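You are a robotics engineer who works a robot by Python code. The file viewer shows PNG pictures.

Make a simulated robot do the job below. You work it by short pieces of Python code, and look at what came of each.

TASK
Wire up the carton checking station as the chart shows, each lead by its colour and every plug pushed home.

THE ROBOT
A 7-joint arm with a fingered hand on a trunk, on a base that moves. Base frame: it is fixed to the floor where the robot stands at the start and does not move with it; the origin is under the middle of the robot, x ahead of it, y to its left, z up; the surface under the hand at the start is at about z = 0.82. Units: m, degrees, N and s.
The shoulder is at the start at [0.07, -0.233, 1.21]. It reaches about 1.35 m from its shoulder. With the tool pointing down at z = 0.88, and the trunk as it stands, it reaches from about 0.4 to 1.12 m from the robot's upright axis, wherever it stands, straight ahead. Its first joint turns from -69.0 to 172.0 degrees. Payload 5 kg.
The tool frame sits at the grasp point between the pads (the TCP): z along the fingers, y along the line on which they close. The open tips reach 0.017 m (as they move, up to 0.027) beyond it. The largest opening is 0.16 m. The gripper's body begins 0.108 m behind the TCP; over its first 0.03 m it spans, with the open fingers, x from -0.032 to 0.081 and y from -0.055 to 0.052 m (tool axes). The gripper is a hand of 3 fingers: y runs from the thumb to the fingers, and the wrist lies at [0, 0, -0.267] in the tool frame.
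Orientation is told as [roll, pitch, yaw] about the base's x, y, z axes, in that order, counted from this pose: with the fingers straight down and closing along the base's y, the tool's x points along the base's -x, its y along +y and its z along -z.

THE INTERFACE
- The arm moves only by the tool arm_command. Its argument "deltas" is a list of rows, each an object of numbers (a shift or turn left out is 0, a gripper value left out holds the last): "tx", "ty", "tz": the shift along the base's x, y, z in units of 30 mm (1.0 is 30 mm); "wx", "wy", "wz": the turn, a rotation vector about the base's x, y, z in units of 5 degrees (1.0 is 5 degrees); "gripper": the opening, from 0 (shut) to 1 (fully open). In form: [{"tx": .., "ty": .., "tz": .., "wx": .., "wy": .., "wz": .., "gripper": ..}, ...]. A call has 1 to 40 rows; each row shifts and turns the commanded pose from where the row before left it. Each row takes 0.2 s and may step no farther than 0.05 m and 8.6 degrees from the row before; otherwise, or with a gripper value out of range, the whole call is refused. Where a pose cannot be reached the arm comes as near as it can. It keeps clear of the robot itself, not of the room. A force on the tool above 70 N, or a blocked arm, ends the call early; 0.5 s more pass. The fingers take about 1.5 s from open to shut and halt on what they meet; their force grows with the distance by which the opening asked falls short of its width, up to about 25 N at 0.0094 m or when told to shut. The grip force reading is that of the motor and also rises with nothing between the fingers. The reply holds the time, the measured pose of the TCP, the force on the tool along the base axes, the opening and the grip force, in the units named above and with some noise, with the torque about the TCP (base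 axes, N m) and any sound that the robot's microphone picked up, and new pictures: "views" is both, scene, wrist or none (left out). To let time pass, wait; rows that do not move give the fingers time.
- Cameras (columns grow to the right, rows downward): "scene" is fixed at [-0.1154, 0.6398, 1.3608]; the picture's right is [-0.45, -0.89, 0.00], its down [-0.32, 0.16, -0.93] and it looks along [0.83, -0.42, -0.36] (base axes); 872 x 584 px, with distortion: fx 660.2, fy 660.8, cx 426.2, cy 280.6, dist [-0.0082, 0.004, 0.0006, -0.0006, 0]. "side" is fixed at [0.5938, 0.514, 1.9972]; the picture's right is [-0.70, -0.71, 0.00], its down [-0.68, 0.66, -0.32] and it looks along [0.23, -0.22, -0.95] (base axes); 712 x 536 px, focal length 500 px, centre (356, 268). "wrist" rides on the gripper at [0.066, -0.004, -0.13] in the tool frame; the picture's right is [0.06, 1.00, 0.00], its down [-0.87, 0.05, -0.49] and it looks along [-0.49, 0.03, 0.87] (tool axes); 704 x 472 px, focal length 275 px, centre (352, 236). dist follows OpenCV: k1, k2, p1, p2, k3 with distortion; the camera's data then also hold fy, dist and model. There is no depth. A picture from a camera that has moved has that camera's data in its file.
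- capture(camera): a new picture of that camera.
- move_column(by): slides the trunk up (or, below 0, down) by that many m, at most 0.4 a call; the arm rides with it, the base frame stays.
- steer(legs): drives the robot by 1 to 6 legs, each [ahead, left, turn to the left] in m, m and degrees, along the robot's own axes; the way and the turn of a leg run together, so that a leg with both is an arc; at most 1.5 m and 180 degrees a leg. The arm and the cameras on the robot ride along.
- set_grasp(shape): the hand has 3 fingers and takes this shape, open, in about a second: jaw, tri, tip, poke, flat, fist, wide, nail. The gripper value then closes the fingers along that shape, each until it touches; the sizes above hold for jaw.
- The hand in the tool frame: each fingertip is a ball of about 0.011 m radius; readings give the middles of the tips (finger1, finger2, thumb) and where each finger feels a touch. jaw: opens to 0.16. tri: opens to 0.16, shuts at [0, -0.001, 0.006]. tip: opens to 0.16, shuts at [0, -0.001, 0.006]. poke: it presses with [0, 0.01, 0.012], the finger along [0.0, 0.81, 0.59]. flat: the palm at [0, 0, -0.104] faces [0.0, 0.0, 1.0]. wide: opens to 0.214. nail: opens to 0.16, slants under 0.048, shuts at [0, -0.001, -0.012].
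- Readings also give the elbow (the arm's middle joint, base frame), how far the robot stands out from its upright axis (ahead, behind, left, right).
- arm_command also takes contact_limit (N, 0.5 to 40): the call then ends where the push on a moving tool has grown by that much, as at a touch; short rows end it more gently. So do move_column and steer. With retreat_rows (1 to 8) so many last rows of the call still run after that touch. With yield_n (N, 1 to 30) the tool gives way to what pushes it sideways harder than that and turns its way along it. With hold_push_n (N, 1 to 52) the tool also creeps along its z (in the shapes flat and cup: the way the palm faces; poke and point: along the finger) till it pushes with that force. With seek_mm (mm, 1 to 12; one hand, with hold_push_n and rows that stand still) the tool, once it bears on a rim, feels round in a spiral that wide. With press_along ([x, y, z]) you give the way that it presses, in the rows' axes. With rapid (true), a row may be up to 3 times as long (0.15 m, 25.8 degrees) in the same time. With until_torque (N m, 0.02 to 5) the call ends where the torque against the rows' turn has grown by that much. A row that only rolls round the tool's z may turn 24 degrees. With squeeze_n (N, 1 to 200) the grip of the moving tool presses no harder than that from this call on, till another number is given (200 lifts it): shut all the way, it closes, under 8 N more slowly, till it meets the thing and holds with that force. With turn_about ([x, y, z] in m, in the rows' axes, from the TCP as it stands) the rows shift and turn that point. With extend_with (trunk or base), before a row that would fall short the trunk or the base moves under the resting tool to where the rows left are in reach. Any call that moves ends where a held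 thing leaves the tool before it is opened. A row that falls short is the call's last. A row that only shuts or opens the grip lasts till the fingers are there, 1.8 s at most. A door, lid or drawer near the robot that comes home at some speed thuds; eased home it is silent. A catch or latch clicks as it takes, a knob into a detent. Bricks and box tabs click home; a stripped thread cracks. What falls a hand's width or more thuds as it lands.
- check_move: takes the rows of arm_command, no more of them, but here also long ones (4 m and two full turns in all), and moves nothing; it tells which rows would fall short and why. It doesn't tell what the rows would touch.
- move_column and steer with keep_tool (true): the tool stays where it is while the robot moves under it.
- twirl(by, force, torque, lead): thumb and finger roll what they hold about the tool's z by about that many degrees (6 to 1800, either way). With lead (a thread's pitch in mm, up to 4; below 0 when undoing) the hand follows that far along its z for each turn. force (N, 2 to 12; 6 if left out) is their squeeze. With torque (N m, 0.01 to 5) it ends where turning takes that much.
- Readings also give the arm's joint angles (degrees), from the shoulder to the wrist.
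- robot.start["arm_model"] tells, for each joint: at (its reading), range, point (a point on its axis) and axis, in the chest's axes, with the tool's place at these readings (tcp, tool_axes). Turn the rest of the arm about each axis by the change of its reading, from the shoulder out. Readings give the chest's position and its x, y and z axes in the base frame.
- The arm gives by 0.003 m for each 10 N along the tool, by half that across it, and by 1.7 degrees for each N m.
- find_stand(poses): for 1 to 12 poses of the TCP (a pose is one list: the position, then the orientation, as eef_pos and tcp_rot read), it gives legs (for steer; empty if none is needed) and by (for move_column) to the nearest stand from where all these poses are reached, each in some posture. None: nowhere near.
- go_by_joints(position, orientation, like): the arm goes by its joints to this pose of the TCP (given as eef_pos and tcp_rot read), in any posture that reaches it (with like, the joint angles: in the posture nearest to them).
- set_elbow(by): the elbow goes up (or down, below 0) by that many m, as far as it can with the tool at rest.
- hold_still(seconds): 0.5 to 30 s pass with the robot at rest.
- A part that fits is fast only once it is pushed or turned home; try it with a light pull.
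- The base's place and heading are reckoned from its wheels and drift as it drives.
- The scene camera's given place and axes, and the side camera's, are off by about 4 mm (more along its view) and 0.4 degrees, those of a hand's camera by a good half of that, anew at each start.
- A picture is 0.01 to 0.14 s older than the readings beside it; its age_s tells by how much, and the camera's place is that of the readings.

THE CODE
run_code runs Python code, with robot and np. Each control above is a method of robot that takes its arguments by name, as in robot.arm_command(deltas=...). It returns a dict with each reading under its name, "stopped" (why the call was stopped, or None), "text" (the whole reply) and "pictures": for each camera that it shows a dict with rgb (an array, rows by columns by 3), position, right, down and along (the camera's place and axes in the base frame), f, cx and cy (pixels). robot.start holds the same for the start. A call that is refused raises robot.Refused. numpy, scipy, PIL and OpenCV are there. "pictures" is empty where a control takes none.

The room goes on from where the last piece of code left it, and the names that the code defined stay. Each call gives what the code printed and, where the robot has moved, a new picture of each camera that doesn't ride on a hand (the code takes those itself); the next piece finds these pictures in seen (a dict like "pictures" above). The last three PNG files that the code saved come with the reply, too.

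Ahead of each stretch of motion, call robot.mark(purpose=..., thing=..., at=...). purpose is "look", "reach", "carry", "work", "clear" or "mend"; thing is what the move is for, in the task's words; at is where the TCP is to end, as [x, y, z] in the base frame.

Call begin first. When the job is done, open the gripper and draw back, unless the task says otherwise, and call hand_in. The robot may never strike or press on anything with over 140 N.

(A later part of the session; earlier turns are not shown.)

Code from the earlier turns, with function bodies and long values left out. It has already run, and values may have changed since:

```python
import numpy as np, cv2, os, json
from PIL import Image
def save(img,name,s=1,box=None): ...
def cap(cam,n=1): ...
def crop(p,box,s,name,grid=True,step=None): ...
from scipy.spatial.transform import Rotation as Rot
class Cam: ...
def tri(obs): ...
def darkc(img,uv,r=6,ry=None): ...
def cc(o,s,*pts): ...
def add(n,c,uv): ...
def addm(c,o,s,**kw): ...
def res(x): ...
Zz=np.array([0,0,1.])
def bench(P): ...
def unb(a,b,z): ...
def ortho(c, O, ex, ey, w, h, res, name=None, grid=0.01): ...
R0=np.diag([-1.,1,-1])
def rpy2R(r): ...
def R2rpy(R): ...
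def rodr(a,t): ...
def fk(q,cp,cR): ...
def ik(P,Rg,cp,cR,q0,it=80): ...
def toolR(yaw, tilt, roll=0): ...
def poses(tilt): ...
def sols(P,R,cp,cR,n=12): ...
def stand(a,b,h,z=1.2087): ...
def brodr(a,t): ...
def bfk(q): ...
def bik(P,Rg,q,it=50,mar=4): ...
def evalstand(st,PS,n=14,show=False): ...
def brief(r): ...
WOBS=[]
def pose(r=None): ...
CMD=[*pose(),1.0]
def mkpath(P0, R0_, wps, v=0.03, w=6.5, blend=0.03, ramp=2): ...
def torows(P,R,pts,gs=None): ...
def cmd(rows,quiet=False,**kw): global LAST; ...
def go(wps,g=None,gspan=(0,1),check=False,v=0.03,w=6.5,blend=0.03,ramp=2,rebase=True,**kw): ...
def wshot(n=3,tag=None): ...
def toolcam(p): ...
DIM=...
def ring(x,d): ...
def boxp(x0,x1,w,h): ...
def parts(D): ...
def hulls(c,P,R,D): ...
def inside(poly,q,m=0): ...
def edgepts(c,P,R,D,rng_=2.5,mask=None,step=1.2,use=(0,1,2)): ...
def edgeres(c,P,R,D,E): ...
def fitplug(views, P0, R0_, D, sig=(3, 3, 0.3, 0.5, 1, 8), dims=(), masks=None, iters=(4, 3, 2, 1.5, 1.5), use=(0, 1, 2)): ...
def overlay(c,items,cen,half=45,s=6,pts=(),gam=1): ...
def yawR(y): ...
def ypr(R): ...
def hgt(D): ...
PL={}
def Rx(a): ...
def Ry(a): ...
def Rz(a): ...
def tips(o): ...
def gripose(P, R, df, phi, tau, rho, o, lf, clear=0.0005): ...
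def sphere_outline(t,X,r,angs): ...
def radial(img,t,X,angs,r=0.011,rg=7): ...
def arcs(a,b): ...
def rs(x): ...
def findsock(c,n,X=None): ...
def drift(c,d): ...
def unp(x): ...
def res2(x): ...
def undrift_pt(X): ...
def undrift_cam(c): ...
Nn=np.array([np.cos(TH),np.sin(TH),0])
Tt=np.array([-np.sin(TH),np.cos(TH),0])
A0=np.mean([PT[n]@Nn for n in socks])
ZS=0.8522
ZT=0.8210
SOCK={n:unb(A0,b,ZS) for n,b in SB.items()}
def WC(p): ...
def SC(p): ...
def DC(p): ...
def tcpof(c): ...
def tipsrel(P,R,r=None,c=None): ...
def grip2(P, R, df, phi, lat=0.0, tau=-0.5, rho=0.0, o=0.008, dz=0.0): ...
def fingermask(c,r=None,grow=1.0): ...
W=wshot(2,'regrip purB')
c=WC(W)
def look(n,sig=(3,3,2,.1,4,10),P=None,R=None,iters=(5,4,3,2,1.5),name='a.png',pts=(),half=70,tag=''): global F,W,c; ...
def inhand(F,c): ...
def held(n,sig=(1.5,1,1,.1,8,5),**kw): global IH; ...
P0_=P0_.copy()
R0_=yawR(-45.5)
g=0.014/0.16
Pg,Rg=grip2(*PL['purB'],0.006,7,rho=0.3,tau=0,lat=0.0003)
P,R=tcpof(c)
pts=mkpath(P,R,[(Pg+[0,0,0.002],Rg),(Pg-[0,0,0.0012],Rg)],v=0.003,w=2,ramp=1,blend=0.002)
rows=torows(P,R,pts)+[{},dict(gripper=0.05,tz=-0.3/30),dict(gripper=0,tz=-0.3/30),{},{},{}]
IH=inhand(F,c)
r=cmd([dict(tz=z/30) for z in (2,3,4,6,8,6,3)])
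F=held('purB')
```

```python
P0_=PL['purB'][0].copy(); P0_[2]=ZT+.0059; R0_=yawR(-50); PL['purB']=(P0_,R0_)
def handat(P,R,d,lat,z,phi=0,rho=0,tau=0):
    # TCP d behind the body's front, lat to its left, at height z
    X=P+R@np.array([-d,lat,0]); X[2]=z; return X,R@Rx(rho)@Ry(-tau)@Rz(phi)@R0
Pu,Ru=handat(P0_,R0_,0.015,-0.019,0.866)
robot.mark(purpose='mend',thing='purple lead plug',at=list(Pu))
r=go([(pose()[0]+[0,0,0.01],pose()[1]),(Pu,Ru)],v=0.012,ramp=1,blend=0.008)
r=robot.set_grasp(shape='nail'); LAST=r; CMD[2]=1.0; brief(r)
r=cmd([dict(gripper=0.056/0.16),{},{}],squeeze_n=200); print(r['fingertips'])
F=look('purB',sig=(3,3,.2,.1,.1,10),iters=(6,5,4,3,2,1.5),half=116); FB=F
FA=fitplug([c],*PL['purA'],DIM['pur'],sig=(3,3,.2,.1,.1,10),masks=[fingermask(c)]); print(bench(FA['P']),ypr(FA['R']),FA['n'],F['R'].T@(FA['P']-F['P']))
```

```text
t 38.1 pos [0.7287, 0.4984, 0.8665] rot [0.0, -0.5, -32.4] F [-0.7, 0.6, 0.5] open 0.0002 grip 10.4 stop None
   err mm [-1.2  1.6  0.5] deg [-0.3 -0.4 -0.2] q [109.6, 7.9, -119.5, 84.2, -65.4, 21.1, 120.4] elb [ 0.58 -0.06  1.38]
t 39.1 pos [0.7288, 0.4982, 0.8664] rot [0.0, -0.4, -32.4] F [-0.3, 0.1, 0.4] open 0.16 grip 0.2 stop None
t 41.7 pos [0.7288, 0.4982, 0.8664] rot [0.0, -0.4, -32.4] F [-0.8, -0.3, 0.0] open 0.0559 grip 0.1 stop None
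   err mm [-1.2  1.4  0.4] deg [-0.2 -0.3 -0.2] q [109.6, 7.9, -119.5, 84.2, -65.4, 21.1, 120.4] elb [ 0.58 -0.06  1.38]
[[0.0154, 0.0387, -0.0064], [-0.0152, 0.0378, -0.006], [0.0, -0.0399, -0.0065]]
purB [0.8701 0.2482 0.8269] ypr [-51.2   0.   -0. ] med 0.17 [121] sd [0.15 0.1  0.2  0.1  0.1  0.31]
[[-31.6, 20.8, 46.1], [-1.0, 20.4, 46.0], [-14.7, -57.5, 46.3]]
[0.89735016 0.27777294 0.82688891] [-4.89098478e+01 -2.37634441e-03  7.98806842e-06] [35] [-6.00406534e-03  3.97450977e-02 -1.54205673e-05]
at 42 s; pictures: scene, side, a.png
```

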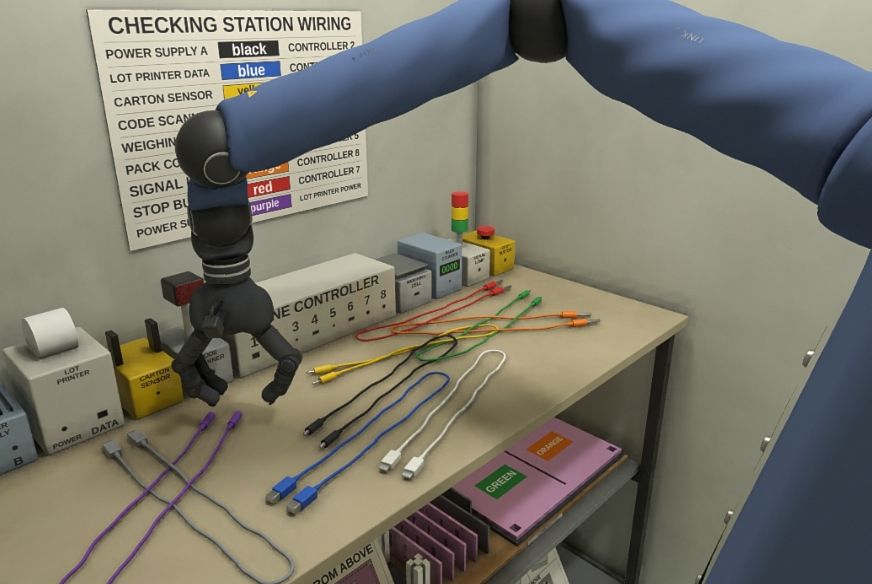

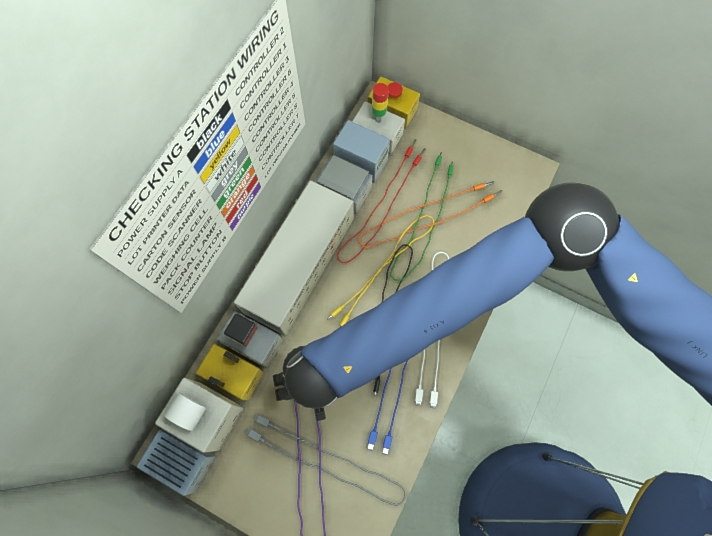

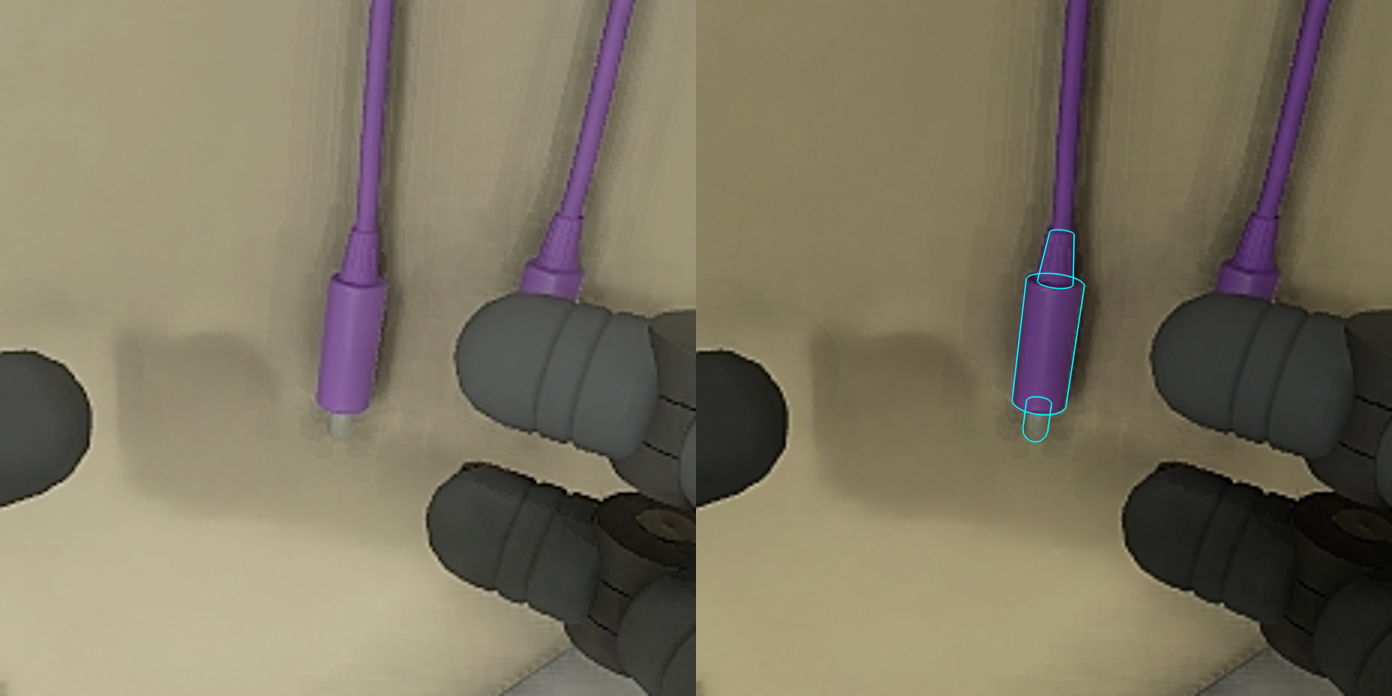

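```python
PL['purB']=(FB['P'],FB['R']); Pb,Rb=PL['purB']
def rows_to(wps,P=None,R=None,**kw):
    if P is None: P,R=pose()
    return torows(P,R,mkpath(P,R,wps,**kw))
P,R=tcpof(c); CMD[0],CMD[1]=P,R
A1=handat(Pb,Rb,0.016,-0.0385+0.0175,0.8295,rho=-2.5); A2=handat(Pb,Rb,0.016,-0.0385+0.0175-0.031,0.8295,rho=-2.5)
r=cmd(rows_to([A1],P,R,v=0.012,ramp=2)+rows_to([A2],*A1,v=0.008,ramp=1)); print(r['text'])
F=look('purB',sig=(5,5,.2,.1,.1,10),P=Pb-Rb[:,1]*0.029,iters=(8,6,5,4,3,2,1.5),half=116)
```

```text
t 44.4 pos [0.7102, 0.4683, 0.8295] rot [-2.8, 0.2, -33.3] F [-0.9, 0.1, 0.5] open 0.0559 grip 0.0 stop None
   err mm [-0.2  0.5  0. ] deg [-0.1  0.3  0.1] q [107.4, 9.4, -120.4, 86.8, -65.8, 19.9, 121.7] elb [ 0.58 -0.08  1.36]
t: 44.4
eef_pos: [0.7102, 0.4683, 0.8295]
tcp_rot: [-2.8, 0.2, -33.3]
wrist_force: [-0.9, 0.1, 0.5]
ft_torque: [0.03, 0.03, 0.04]
opening: 0.0559
finger_force: 0.0
shape: nail
fingertips: [[0.0152, 0.0388, -0.0058], [-0.0147, 0.0389, -0.0049], [0.0, -0.0399, -0.0065]]
joint angles: [107.4, 9.4, -120.4, 86.8, -65.8, 19.9, 121.7]
elbow: [0.5796, 0.1044, 1.3574]
joints allow a turn about the tool's z of: [50.0, -310.0]
trunk travel left (down, up): [-0.598, 0.342]
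robot x, y, heading: [-0.078, 0.2672, 11.7]
stands out: [0.899, 0.28, 0.28, 0.387]
chest position: [-0.0698, 0.2638, 1.2072]
chest axes: [[0.9781, 0.208, -0.0053], [-0.208, 0.9781, 0.0018], [0.0056, -0.0007, 1.0]]
purB [0.8451 0.2304 0.8269] ypr [-62.7   0.    0. ] med 0.22 [130] sd [0.17 0.07 0.2  0.1  0.1  0.21]
[[-33.5, 11.6, 8.8], [-4.2, 17.7, 7.8], [-2.9, -62.3, 13.0]]
at 44 s; pictures: scene, side, a.png
```

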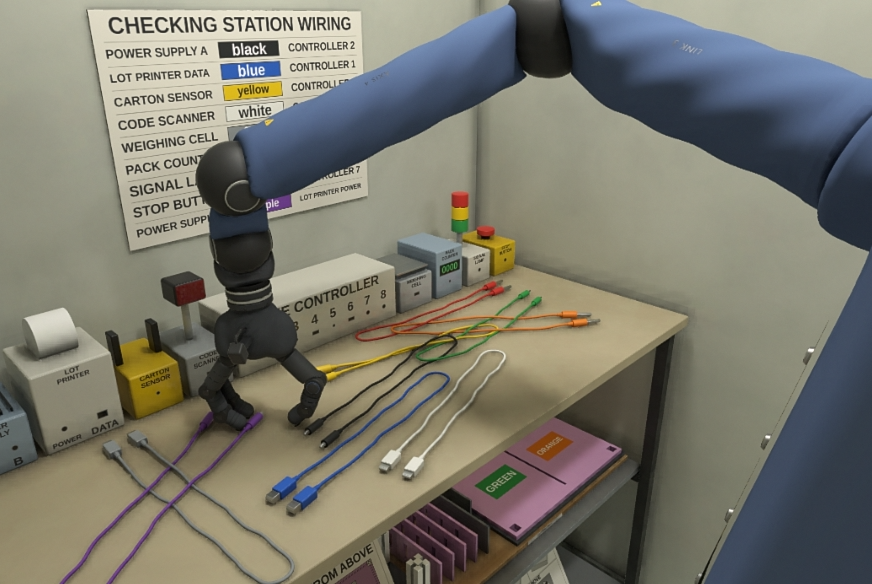

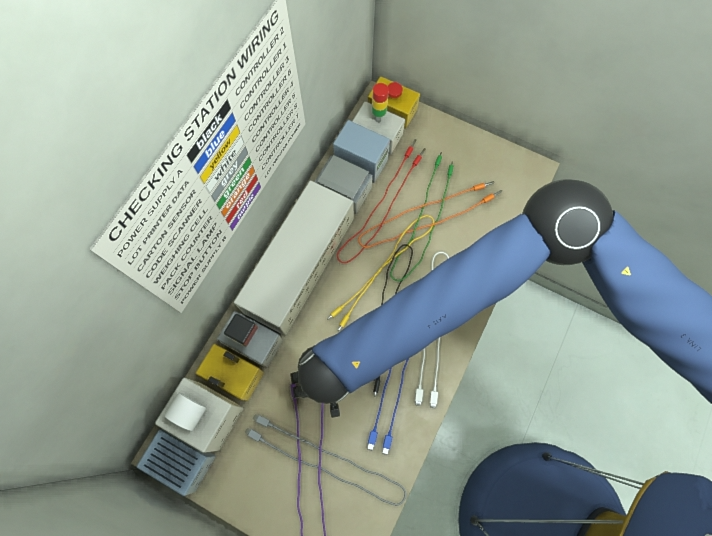

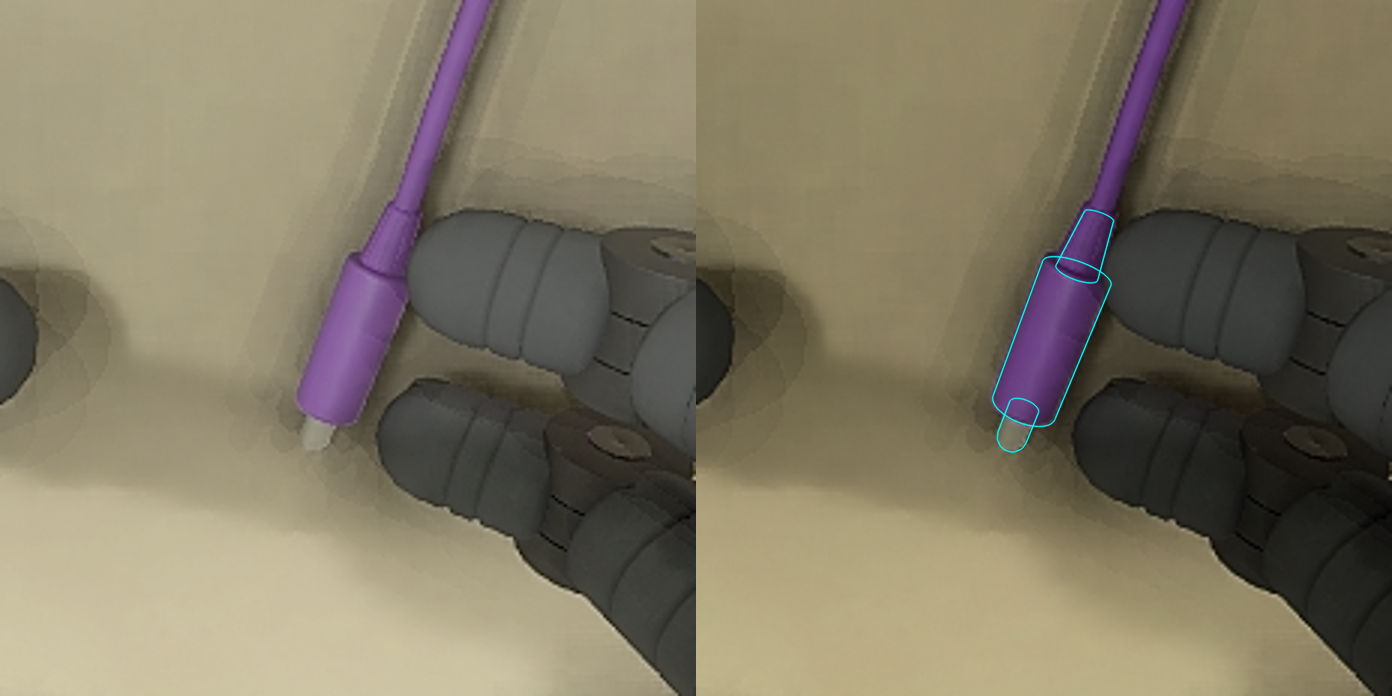

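```python
PL['purB']=(F['P'],F['R'])
def tipsN(o): return np.array([[0.015,0.011+o/2,-0.0126],[-0.015,0.011+o/2,-0.0126],[0,-0.012-o/2,-0.0135]])
ZN=0.8192   # TCP height at which the slanted nails stand on the bench
def gripN(P,R,df,phi,lat=0.0,rho=0.0,tau=0.0,o=0.008,dz=0.0):
    Rt=R@Rx(rho)@Ry(-tau)@Rz(phi)@R0; T=tipsN(o)@Rt.T; mid=(T[1]+T[2])/2
    Pt=P+R@np.array([-df-T[1]@R[:,0],lat-0.0007-mid@R[:,1],0]); Pt[2]=ZN+dz
    return Pt,Rt
Pg,Rg=gripN(*PL['purB'],0.0115,7,dz=0.006,lat=0.001)
robot.mark(purpose='reach',thing='purple lead plug',at=list(Pg))
P,R=tcpof(c); CMD[0],CMD[1]=P,R; print(bench(Pg-P)*1000)
pts=mkpath(P,R,[(Pg,Rg)],v=0.007,w=2,ramp=1); n=len(pts)
r=cmd(torows(P,R,pts,[(0.056-0.034*(k+1)/n)/0.16 for k in range(n)])+[{}]); print(r['fingertips'])
F=look('purB',sig=(4,4,.2,.1,.1,10),iters=(8,6,5,4,3,2,1.5),half=87)
```

```text
[14.54165242 22.94446256 -6.44379163]
t 46.1 pos [0.7174, 0.4944, 0.8236] rot [0.0, 0.0, -37.7] F [-0.8, 0.9, 0.7] open 0.0264 grip 6.7 stop None
   err mm [ 0.5 -0.8 -1.6] deg [-0.  -0.   0.2] q [106.3, 8.4, -119.5, 85.5, -64.2, 17.8, 126.6] elb [ 0.59 -0.07  1.35]
[[0.0156, 0.0224, -0.0115], [-0.0157, 0.0216, -0.0122], [0.0003, -0.0253, -0.0134]]
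purB [0.8449 0.2301 0.827 ] ypr [-65.7   0.   -0. ] med 0.27 [143] sd [0.15 0.08 0.19 0.1  0.1  0.23]
[[-43.0, 18.3, 7.5], [-12.1, 23.1, 8.2], [-19.4, -25.9, 9.4]]
at 46 s; pictures: scene, side, a.png
```

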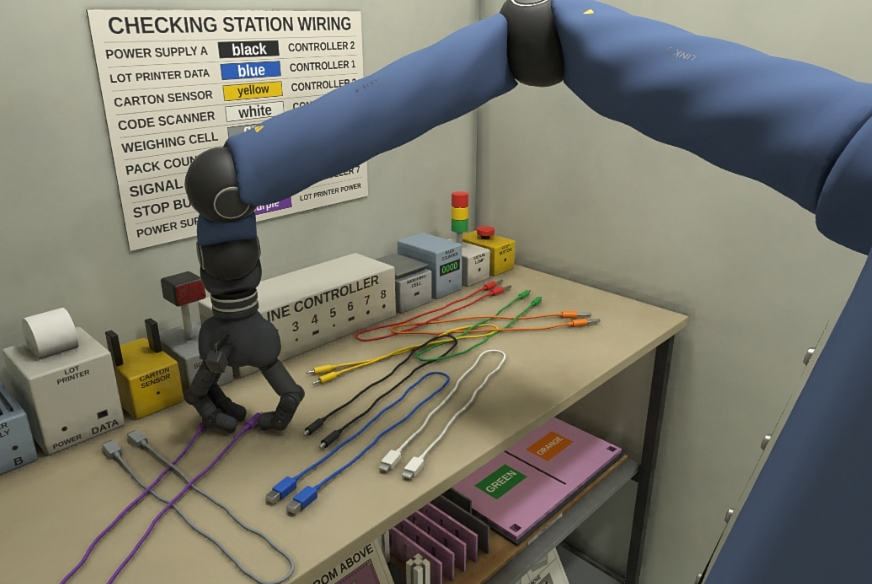

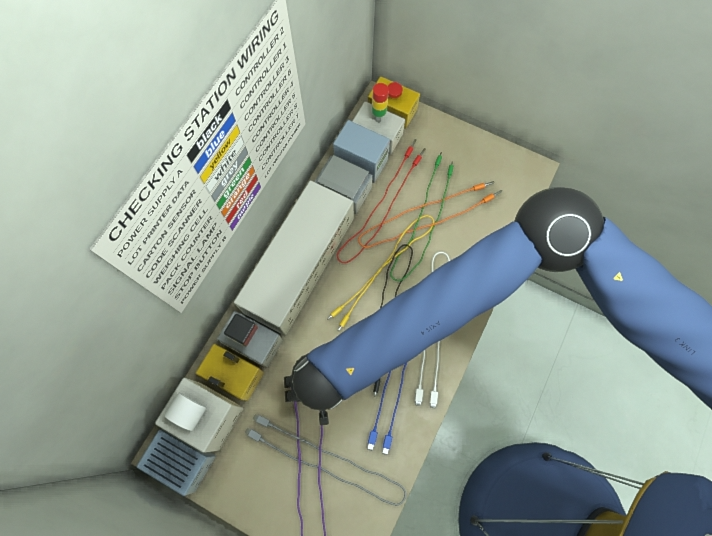

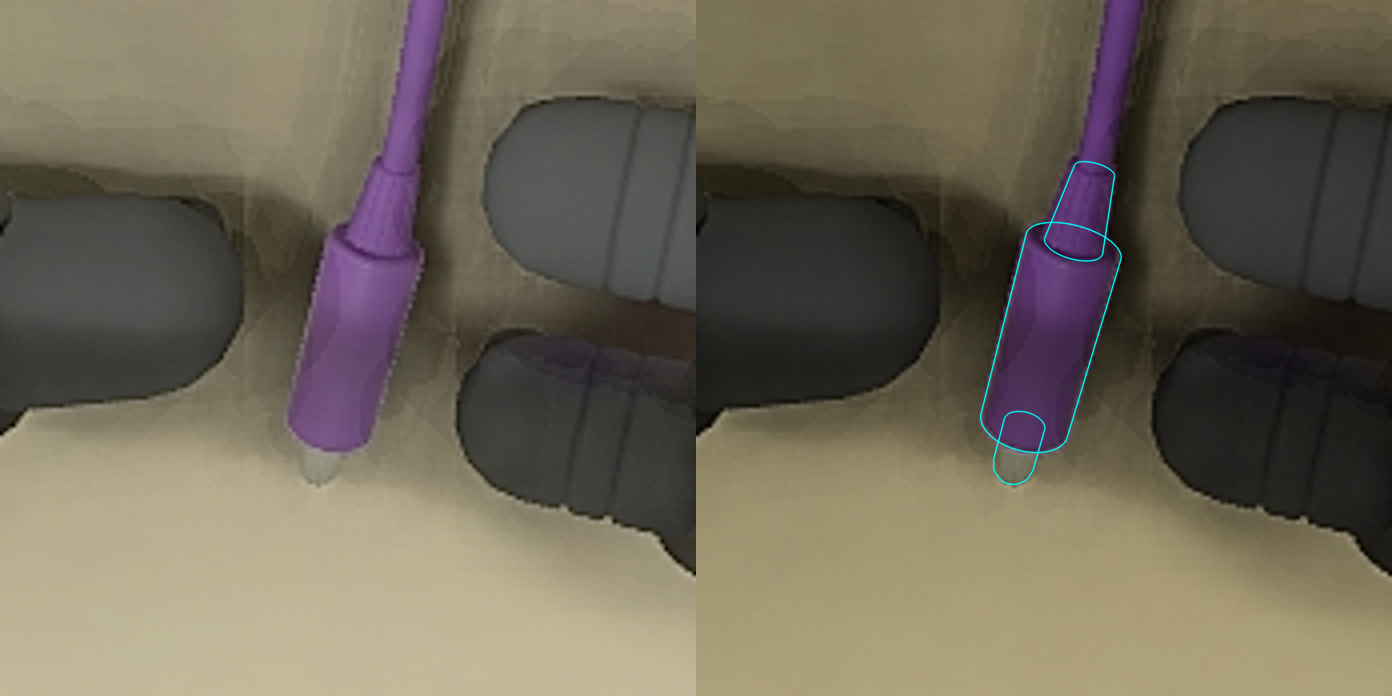

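```python
PL['purB']=(F['P'],F['R'])
r=cmd([dict(tz=-1.5/30),{},{},{}],hold_push_n=3); print(r['text'])
r=cmd([dict(gripper=0),{},{},{}],hold_push_n=3,squeeze_n=5); print(r['text'])
F=look('purB')
```

```text
t 47.3 pos [0.7167, 0.4958, 0.8182] rot [0.1, 0.0, -37.7] F [0.3, 0.0, 3.3] open 0.0211 grip 0.1 stop None
   err mm [ 0.3  0.7 -5.5] deg [ 0.1 -0.1  0.2] q [106.0, 8.4, -119.5, 85.4, -64.1, 17.5, 126.5] elb [ 0.59 -0.07  1.35]
t: 47.3
eef_pos: [0.7167, 0.4958, 0.8182]
tcp_rot: [0.1, 0.0, -37.7]
wrist_force: [0.3, 0.0, 3.3]
mean force: [-0.05, 0.08, 1.4]
ft_torque: [-0.03, 0.0, 0.02]
opening: 0.0211
finger_force: 0.1
shape: nail
fingertips: [[0.0144, 0.0215, -0.0122], [-0.0148, 0.0207, -0.0117], [0.0003, -0.0233, -0.0131]]
touch: [[0.0148, 0.021, -0.0019], [-0.0155, 0.0202, -0.002], [-0.0001, -0.0234, -0.002]]
joint angles: [106.0, 8.4, -119.5, 85.4, -64.1, 17.5, 126.5]
elbow: [0.5824, 0.1179, 1.3456]
joints allow a turn about the tool's z of: [50.0, -310.0]
trunk travel left (down, up): [-0.598, 0.342]
robot x, y, heading: [-0.078, 0.2672, 11.7]
stands out: [0.907, 0.28, 0.28, 0.377]
chest position: [-0.0701, 0.2637, 1.2071]
chest axes: [[0.9781, 0.208, -0.0051], [-0.208, 0.9781, 0.0018], [0.0053, -0.0007, 1.0]]
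t 48.6 pos [0.718, 0.4965, 0.8181] rot [0.1, 0.0, -37.7] F [-0.2, 0.0, 3.8] open 0.005 grip 4.4 stop None
   err mm [ 1.7  1.  -5.6] deg [ 0.1 -0.1  0.2] q [106.0, 8.4, -119.5, 85.3, -64.0, 17.5, 126.5] elb [ 0.59 -0.07  1.35]
t: 48.6
eef_pos: [0.718, 0.4965, 0.8181]
tcp_rot: [0.1, 0.0, -37.7]
wrist_force: [-0.2, 0.0, 3.8]
mean force: [0.12, 0.16, 3.4]
ft_torque: [0.02, -0.01, -0.02]
opening: 0.005
finger_force: 4.4
shape: nail
fingertips: [[0.0147, 0.0119, -0.0119], [-0.0147, 0.0109, -0.0117], [0.0003, -0.016, -0.0125]]
touch: [[0.0142, 0.0078, -0.0052], [-0.0141, 0.0052, -0.0078], [-0.0016, -0.0093, -0.0072]]
joint angles: [106.0, 8.4, -119.5, 85.3, -64.0, 17.5, 126.5]
elbow: [0.5824, 0.1179, 1.3456]
joints allow a turn about the tool's z of: [50.0, -310.0]
trunk travel left (down, up): [-0.598, 0.342]
robot x, y, heading: [-0.078, 0.2672, 11.7]
stands out: [0.902, 0.28, 0.28, 0.376]
chest position: [-0.0701, 0.2638, 1.207]
chest axes: [[0.9781, 0.208, -0.0051], [-0.208, 0.9781, 0.0018], [0.0054, -0.0007, 1.0]]
purB [0.8447 0.2313 0.828 ] ypr [-64.3  -0.8  -0. ] med 0.22 [74] sd [0.55 0.12 0.69 0.1  1.1  0.31]
[[-39.5, 9.9, 3.1], [-10.3, 13.4, 2.5], [-20.9, -15.5, 3.4]]
at 49 s; pictures: scene, side, a.png
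```

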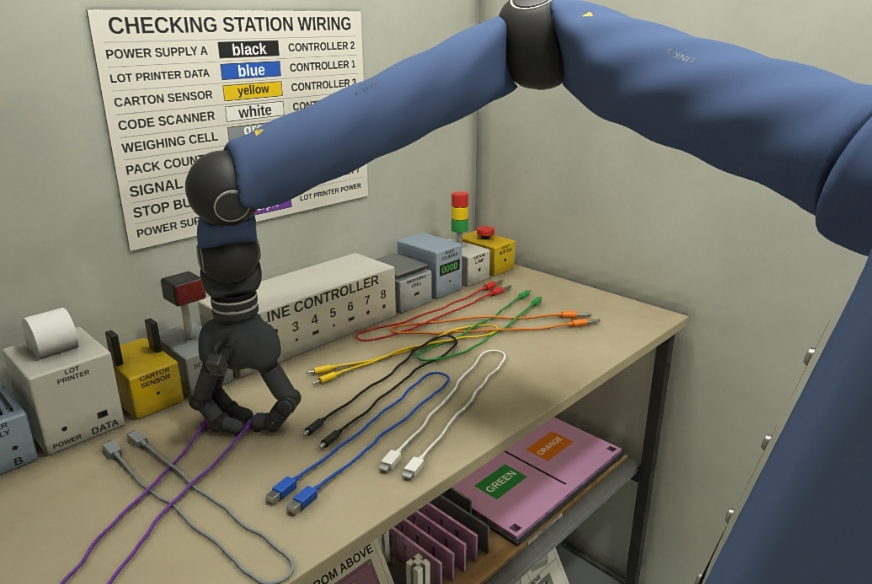

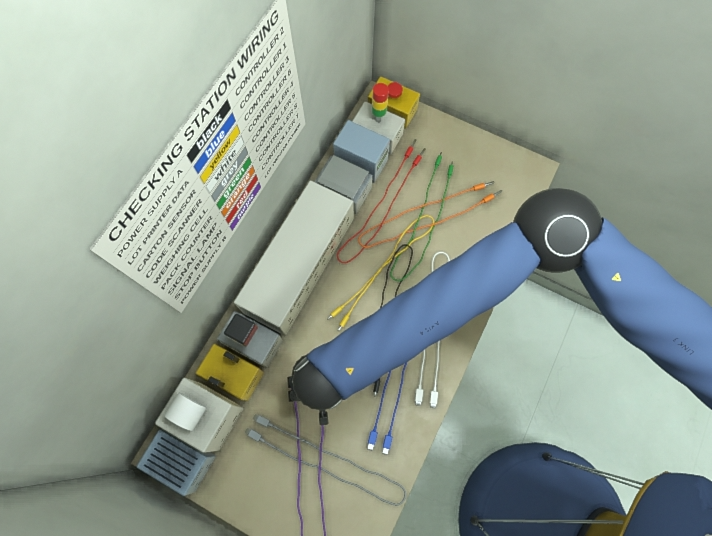

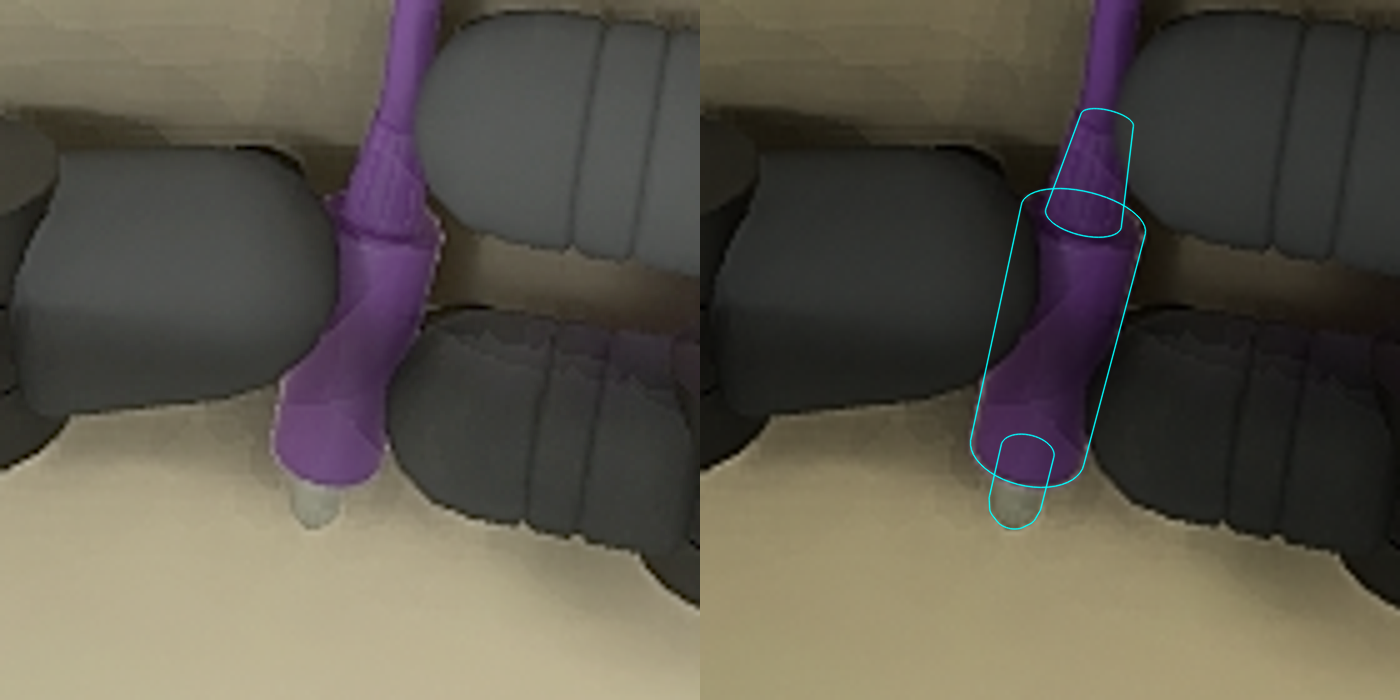

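```python
PL['purB']=(F['P'],F['R']); IH=inhand(F,c); print(IH[0]*1000)
robot.mark(purpose='carry',thing='purple lead plug',at=list(SOCK['prP']-0.03*Nn+[0,0,-0.01]))
r=cmd([dict(tz=z/30) for z in (4,8,8,8,5)]); print(r['text'])
F=held('purB')
```

```text
[-22.81049201  -3.93091088  -9.37622597]
t 50.2 pos [0.7163, 0.4969, 0.8498] rot [0.1, 0.0, -37.7] F [0.0, 0.5, -0.4] open 0.0049 grip 5.5 stop None
   err mm [ 0.2  1.9 -6.9] deg [ 0.1 -0.1  0.2] q [107.7, 8.8, -118.2, 85.8, -65.9, 18.9, 126.3] elb [ 0.58 -0.07  1.36]
t: 50.2
eef_pos: [0.7163, 0.4969, 0.8498]
tcp_rot: [0.1, 0.0, -37.7]
wrist_force: [0.0, 0.5, -0.4]
ft_torque: [0.01, 0.01, 0.0]
opening: 0.0049
finger_force: 5.5
shape: nail
fingertips: [[0.0147, 0.0119, -0.0119], [-0.0147, 0.0115, -0.0126], [-0.0003, -0.0153, -0.0135]]
touch: [[0.0133, 0.0033, -0.0085], [-0.0137, 0.003, -0.0099], [-0.0014, -0.0058, -0.0094]]
joint angles: [107.7, 8.8, -118.2, 85.8, -65.9, 18.9, 126.3]
elbow: [0.5768, 0.1124, 1.3628]
joints allow a turn about the tool's z of: [50.0, -310.0]
trunk travel left (down, up): [-0.598, 0.342]
robot x, y, heading: [-0.078, 0.2672, 11.7]
stands out: [0.902, 0.28, 0.28, 0.38]
chest position: [-0.0699, 0.2638, 1.207]
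chest axes: [[0.9781, 0.208, -0.0053], [-0.208, 0.9781, 0.0018], [0.0056, -0.0007, 1.0]]
purB [0.8446 0.2311 0.8592] ypr [-62.8   0.   -0.1] med 0.17 [68] sd [0.54 0.11 0.69 0.1  1.05 0.27]
[[-39.4, 10.3, 2.9], [-10.2, 13.7, 3.7], [-21.0, -14.7, 4.5]]
in hand [-23.   -3.4  -8.9] [-7.5  0.1 -0.1]
at 50 s; pictures: scene, side, a.png
```

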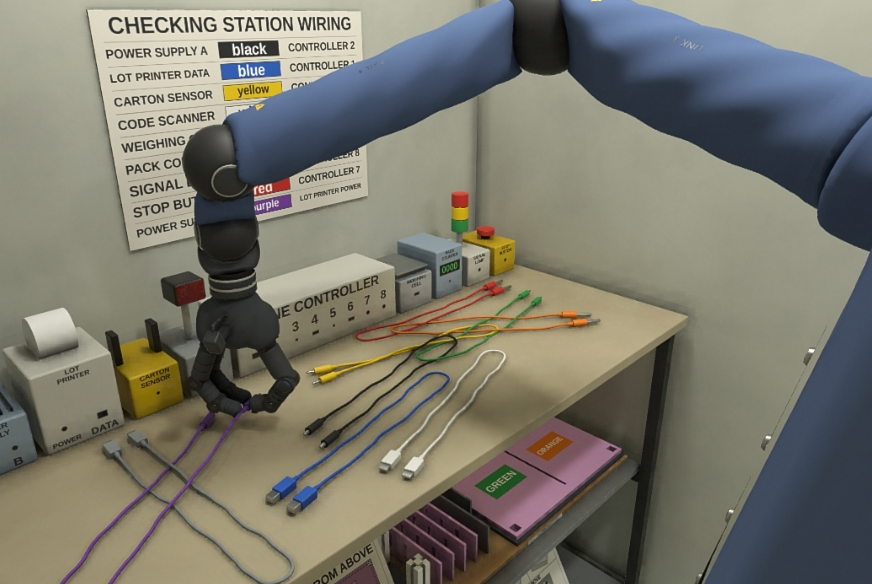

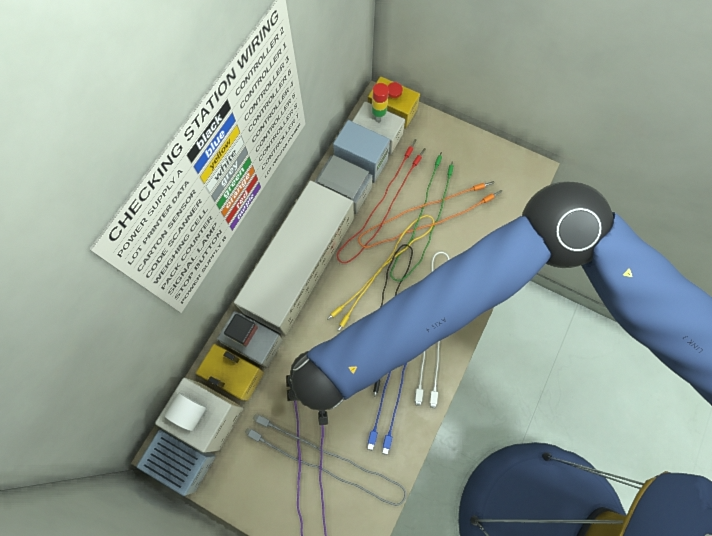

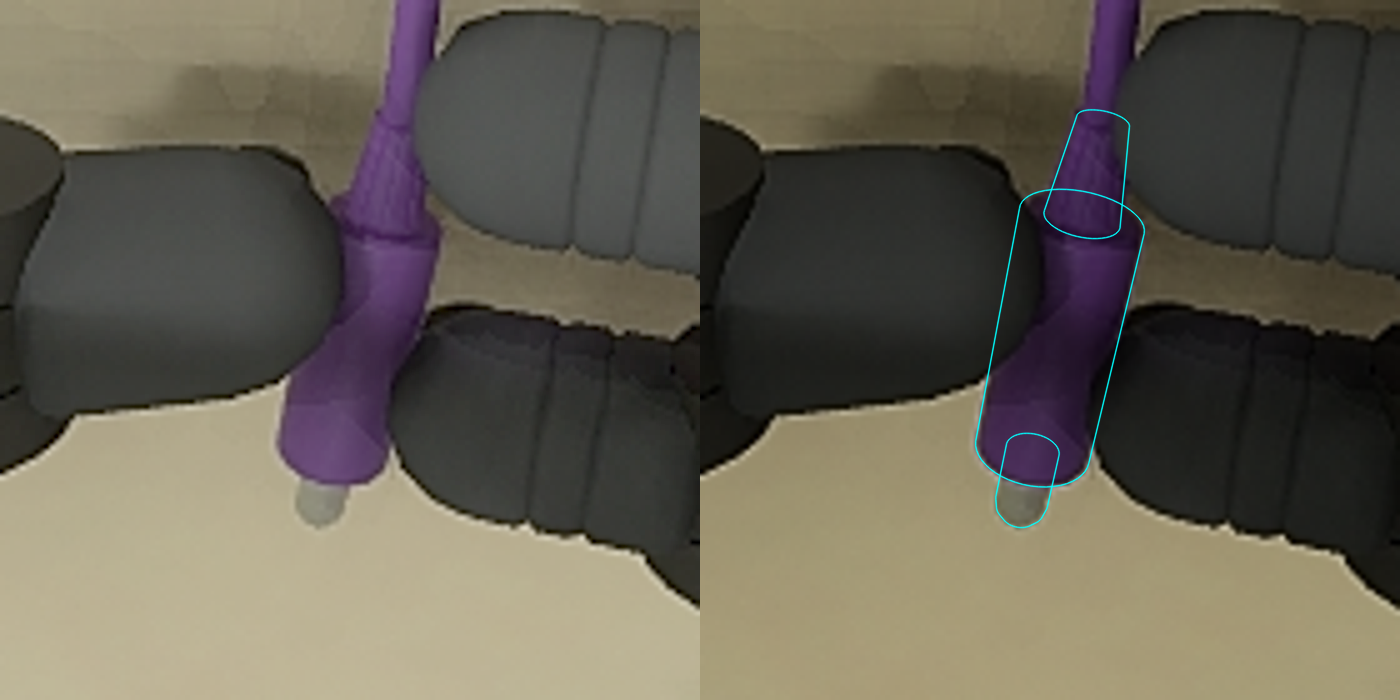

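```python
def handpts(o,shape='nail'):
    S=[]
    if shape=='nail': f=[(11+o/2,-12.5,10.5),(38.5+o/2,-19.6,13),(min(72,57+o/2),-61,15),(35,-108,16)]; t=[(-12-o/2,-13.3,11.5),(-40-o/2,-19.6,14),(max(-73,-58-o/2),-61,16),(-35,-108,18)]
    else: f=[(11+o/2,6,10.5),(29.5+o/2,-16,13),(45+o/2*.8,-55,15),(35,-108,16)]; t=[(-12-o/2,5,11.5),(-25.3-o/2,-21.3,14),(-50-o/2*.8,-56,16),(-35,-108,18)]
    for x,ch,nm in((15,f,'f1'),(-15,f,'f2'),(0,t,'th')):
        for i in range(3):
            for u in np.linspace(0,1,5)[:-1]: v=np.array(ch[i])*(1-u)+np.array(ch[i+1])*u; S.append((x,*v,nm+'.%.2f'%(i+u)))
    S+=[(0,20,-135,35,'palm'),(0,-20,-135,35,'palm'),(66,-4,-135,22,'cam'),(0,0,-200,40,'neck'),(0,0,-267,55,'wrist')]
    return np.array([s[:4] for s in S],float)/1000,[s[4] for s in S]
def BOXES(): return dict(ps=(A0,1.1,.490,.586,.897),pr=(A0,1.1,.377,.479,.940),roll=(1.02,1.1,.39,.46,1.0),carton=(A0,1.1,.286,.359,.893),posts=(1.015,1.06,.286,.359,.94),scan=(A0,1.1,.2,.274,.893),head=(1.01,1.08,.2,.27,1.01),ctl=(A0,1.1,-.153,.19,.925),weigh=(A0,1.1,-.255,-.167,.907),count=(A0,1.1,-.347,-.268,.927),lamp=(A0,1.1,-.44,-.366,.893),tower=(1.01,1.06,-.425,-.38,1.03),stop=(A0,1.1,-.53,-.455,.893),btn=(1.01,1.06,-.52,-.465,.925),wallL=(.47,2,.613,.8,3),wallR=(-1,2,-.9,-.578,3),back=(1.135,2,-1,1,3))
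def clear(pts,o=6,shape='nail'):
    S,nm=handpts(o,shape); out={}
    for P,R in pts:
        X=S[:,:3]@R.T+P; B=np.c_[X@Nn,X@Tt,X[:,2]]
        for k,(a0,a1,b0,b1,z1) in BOXES().items():
            d=np.linalg.norm(np.maximum(0,np.maximum([a0,b0,0]-B,B-[a1,b1,z1])),axis=1)-S[:,3]; i=d.argmin()
            if k not in out or d[i]*1000<out[k][0]: out[k]=(round(float(d[i]*1000),1),nm[i])
    return dict(sorted(out.items(),key=lambda kv:kv[1][0])[:3])
def plugat(sock,gap,roll=0,IH_=None,dz=0,dl=0,pitch=0,yaw=0):
    # hand pose that puts the body's front 'gap' before the face
    ih=IH_ or IH; Rp=yawR(yaw)@Ry(pitch)@Rx(roll); Pp=SOCK[sock]-Nn*gap+Zz*dz+Tt*dl; Rt=Rp@ih[1].T
    return Pp-Rt@ih[0],Rt
IH=(IH[0],R0@Rz(-7.5))
Pp,Rp=plugat('prP',0.0095+0.006)
P,R=pose()
mid=(Pp-Nn*0.045-Tt*0.01+Zz*0.012,Rp)
wps=[mid,(Pp,Rp)]
print(clear(mkpath(P,R,wps)),clear([plugat('prP',0)]))
r=go(wps,check=True,v=0.022,blend=0.025)
r=go(wps,v=0.022,blend=0.025,squeeze_n=9); print(r['text'])
F=held('purB',pts=[SOCK['prP']],half=58)
S=cap('scene',3); cs=SC(S); Image.fromarray(overlay(cs,[(F['P'],F['R'],F['D'])],F['P'],45,8,gam=.7,pts=[SOCK['prP']])).save('b.png')
```

```text
{'pr': (14.8, 'th.2.00'), 'ps': (16.1, 'f2.0.75'), 'carton': (30.9, 'th.2.00')} {'pr': (-0.7, 'th.2.00'), 'ps': (0.6, 'f2.0.75'), 'carton': (22.5, 'th.2.00')}
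14 rows; every row is in reach
fingertips at the last pose, as now bent (base frame): [[0.729, 0.719, 0.856], [0.756, 0.732, 0.856], [0.754, 0.701, 0.857]]
t 53.9 pos [0.7479, 0.7166, 0.8437] rot [-0.3, 0.0, 24.9] F [-0.9, -0.6, 0.4] open 0.0041 grip 9.0 stop None
   err mm [1.  0.6 0.4] deg [-0.3 -0.1 -0.4] q [103.4, -17.9, -126.0, 48.4, -66.5, 35.2, 56.7] elb [0.59 0.19 1.31]
t: 53.9
eef_pos: [0.7479, 0.7166, 0.8437]
tcp_rot: [-0.3, 0.0, 24.9]
wrist_force: [-0.9, -0.6, 0.4]
ft_torque: [0.0, -0.01, 0.0]
opening: 0.0041
finger_force: 9.0
shape: nail
fingertips: [[0.0147, 0.0119, -0.0119], [-0.0145, 0.0104, -0.0122], [-0.0002, -0.0149, -0.0147]]
touch: [[0.0129, 0.0043, -0.0082], [-0.0142, 0.0027, -0.0089], [-0.0015, -0.0057, -0.0103]]
joint angles: [103.4, -17.9, -126.0, 48.4, -66.5, 35.2, 56.7]
elbow: [0.5025, 0.3599, 1.3088]
joints allow a turn about the tool's z of: [130.0, -250.0]
trunk travel left (down, up): [-0.598, 0.342]
robot x, y, heading: [-0.078, 0.2672, 11.7]
stands out: [0.962, 0.28, 0.354, 0.32]
chest position: [-0.0707, 0.2679, 1.2079]
chest axes: [[0.9781, 0.208, -0.0055], [-0.208, 0.9781, 0.0], [0.0054, 0.0011, 1.0]]
purB [0.9542 0.4518 0.8548] ypr [-1.8 -9.1 -0.2] med 0.24 [66] sd [0.55 0.15 0.67 0.1  1.48 0.4 ]
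[[-39.7, 9.1, 9.2], [-10.9, 12.2, 5.0], [-20.5, -15.0, 9.1]]
in hand [-24.   -3.5  -8.9] [-9.1 -8.9 -0. ]
at 54 s; pictures: scene, side, a.png, b.png
```

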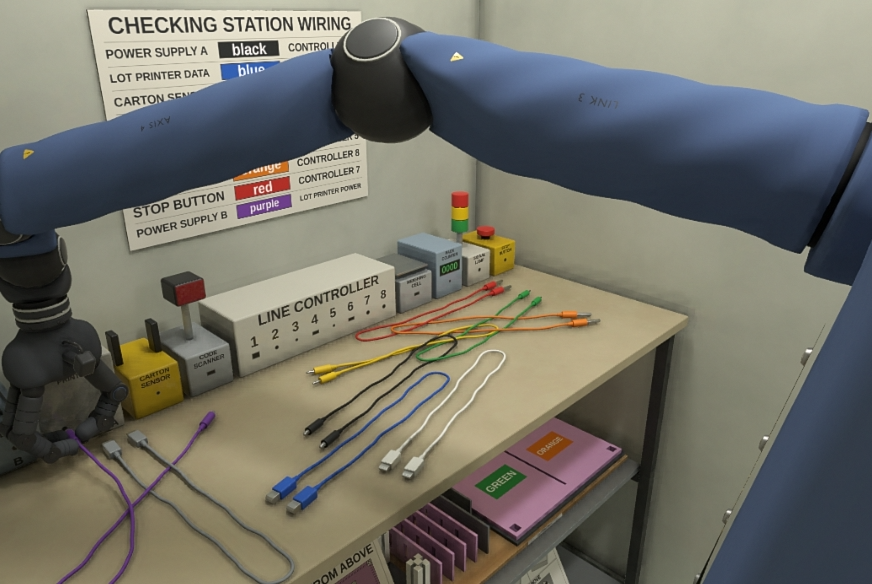

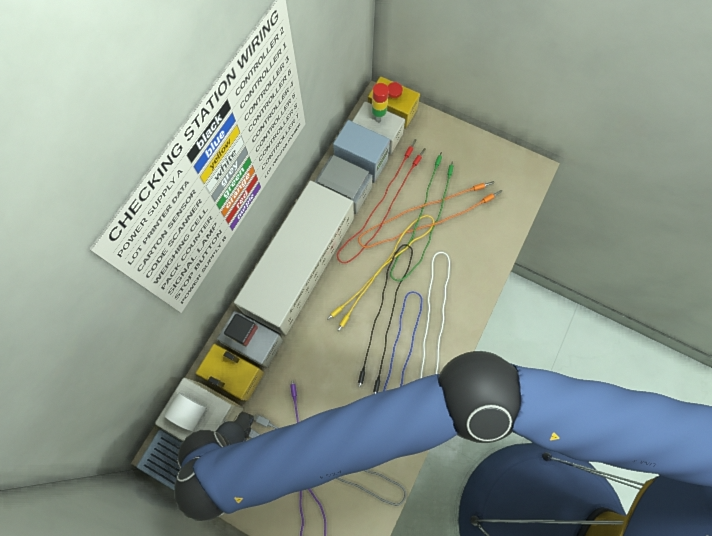

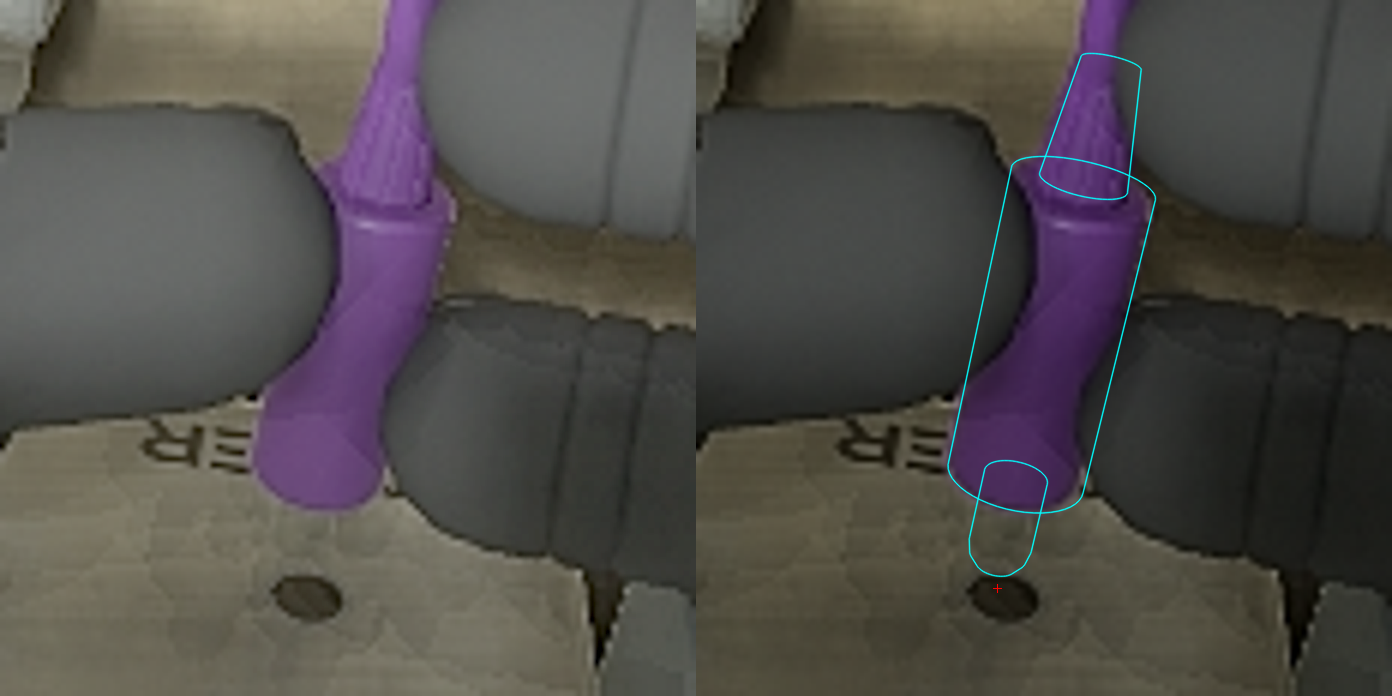

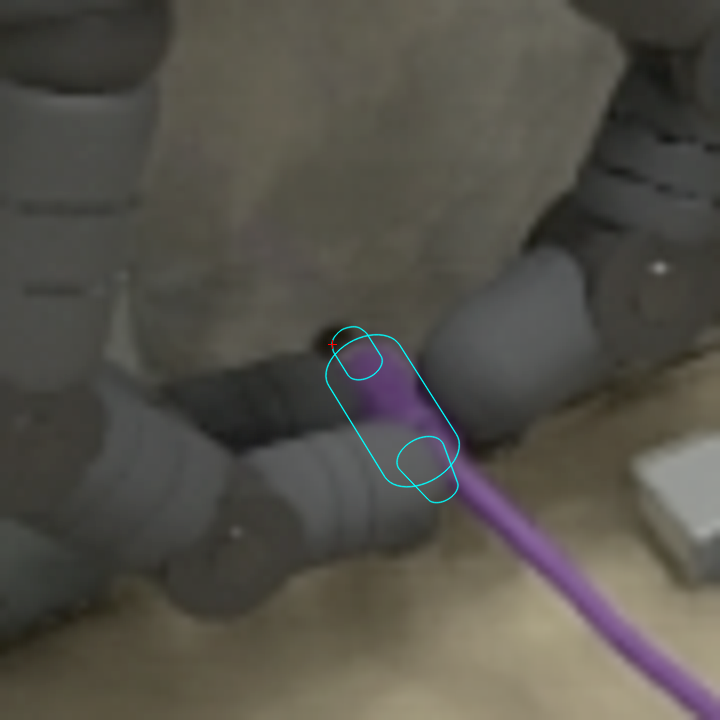

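```python
Wl=WOBS[-2]; cl=WC(Wl); IH0=(np.array([-.0230,-.0034,-.0089]),R0@Rz(-7.5))
for nm,cc_,rr in(('lift',cl,Wl['r']),('now',c,LAST)):
    Pt,Rt=tcpof(cc_)
    for use in((0,),(0,2)):
        F=fitplug([cc_],Pt+Rt@IH0[0],Rt@IH0[1],DIM['pur'],sig=(1.5,1,1,.1,3,5),masks=[fingermask(cc_,rr)],use=use,iters=(3,2,1.5,1.5)); ih=inhand(F,cc_)
        print(nm,use,(ih[0]*1000).round(2),Rot.from_matrix(R0@ih[1]).as_euler('ZYX',degrees=True).round(1),F['sd'])
a=crop(Wl,(310,165,400,300),6,None); b=crop(W,(310,165,400,300),6,None)
Image.fromarray(np.hstack([a,b,np.clip((b.astype(float)-70)*2.5+100,0,255).astype(np.uint8)])).save('a.png')
save(W['rgb'],'b.png',1.5)
uv=findsock(c,'prP'); print(uv-c.proj(SOCK['prP']), bench(c.onz(uv,ZS)-SOCK['prP'])*1000, bench(c.onplane(uv,SOCK['prP'],Nn)-SOCK['prP'])*1000)
print(bench(tcpof(c)[0]-pose()[0])*1000)
```

```text
lift (0,) [-23.25  -3.32  -8.54] [-7.2  1.2 -0. ] [0.62 0.12 0.65 0.1  2.26 0.53]
lift (0, 2) [-23.1   -3.29  -8.68] [-7.   1.7 -0. ] [0.54 0.12 0.57 0.1  2.12 0.39]
now (0,) [-23.21  -3.69  -8.43] [-8.5  1.7  0. ] [0.65 0.22 0.71 0.1  2.49 0.76]
now (0, 2) [-23.2   -3.72  -8.45] [-8.6  1.5 -0. ] [0.58 0.22 0.64 0.1  2.38 0.56]
[1.23216954 1.51447439] [0.93914946 0.83796805 0.        ] [-4.40741415e-14  7.34040456e-01  1.07501622e+00]
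[-1.25863571 -1.29939272  2.10654032]
at 54 s; pictures: a.png, b.png
```

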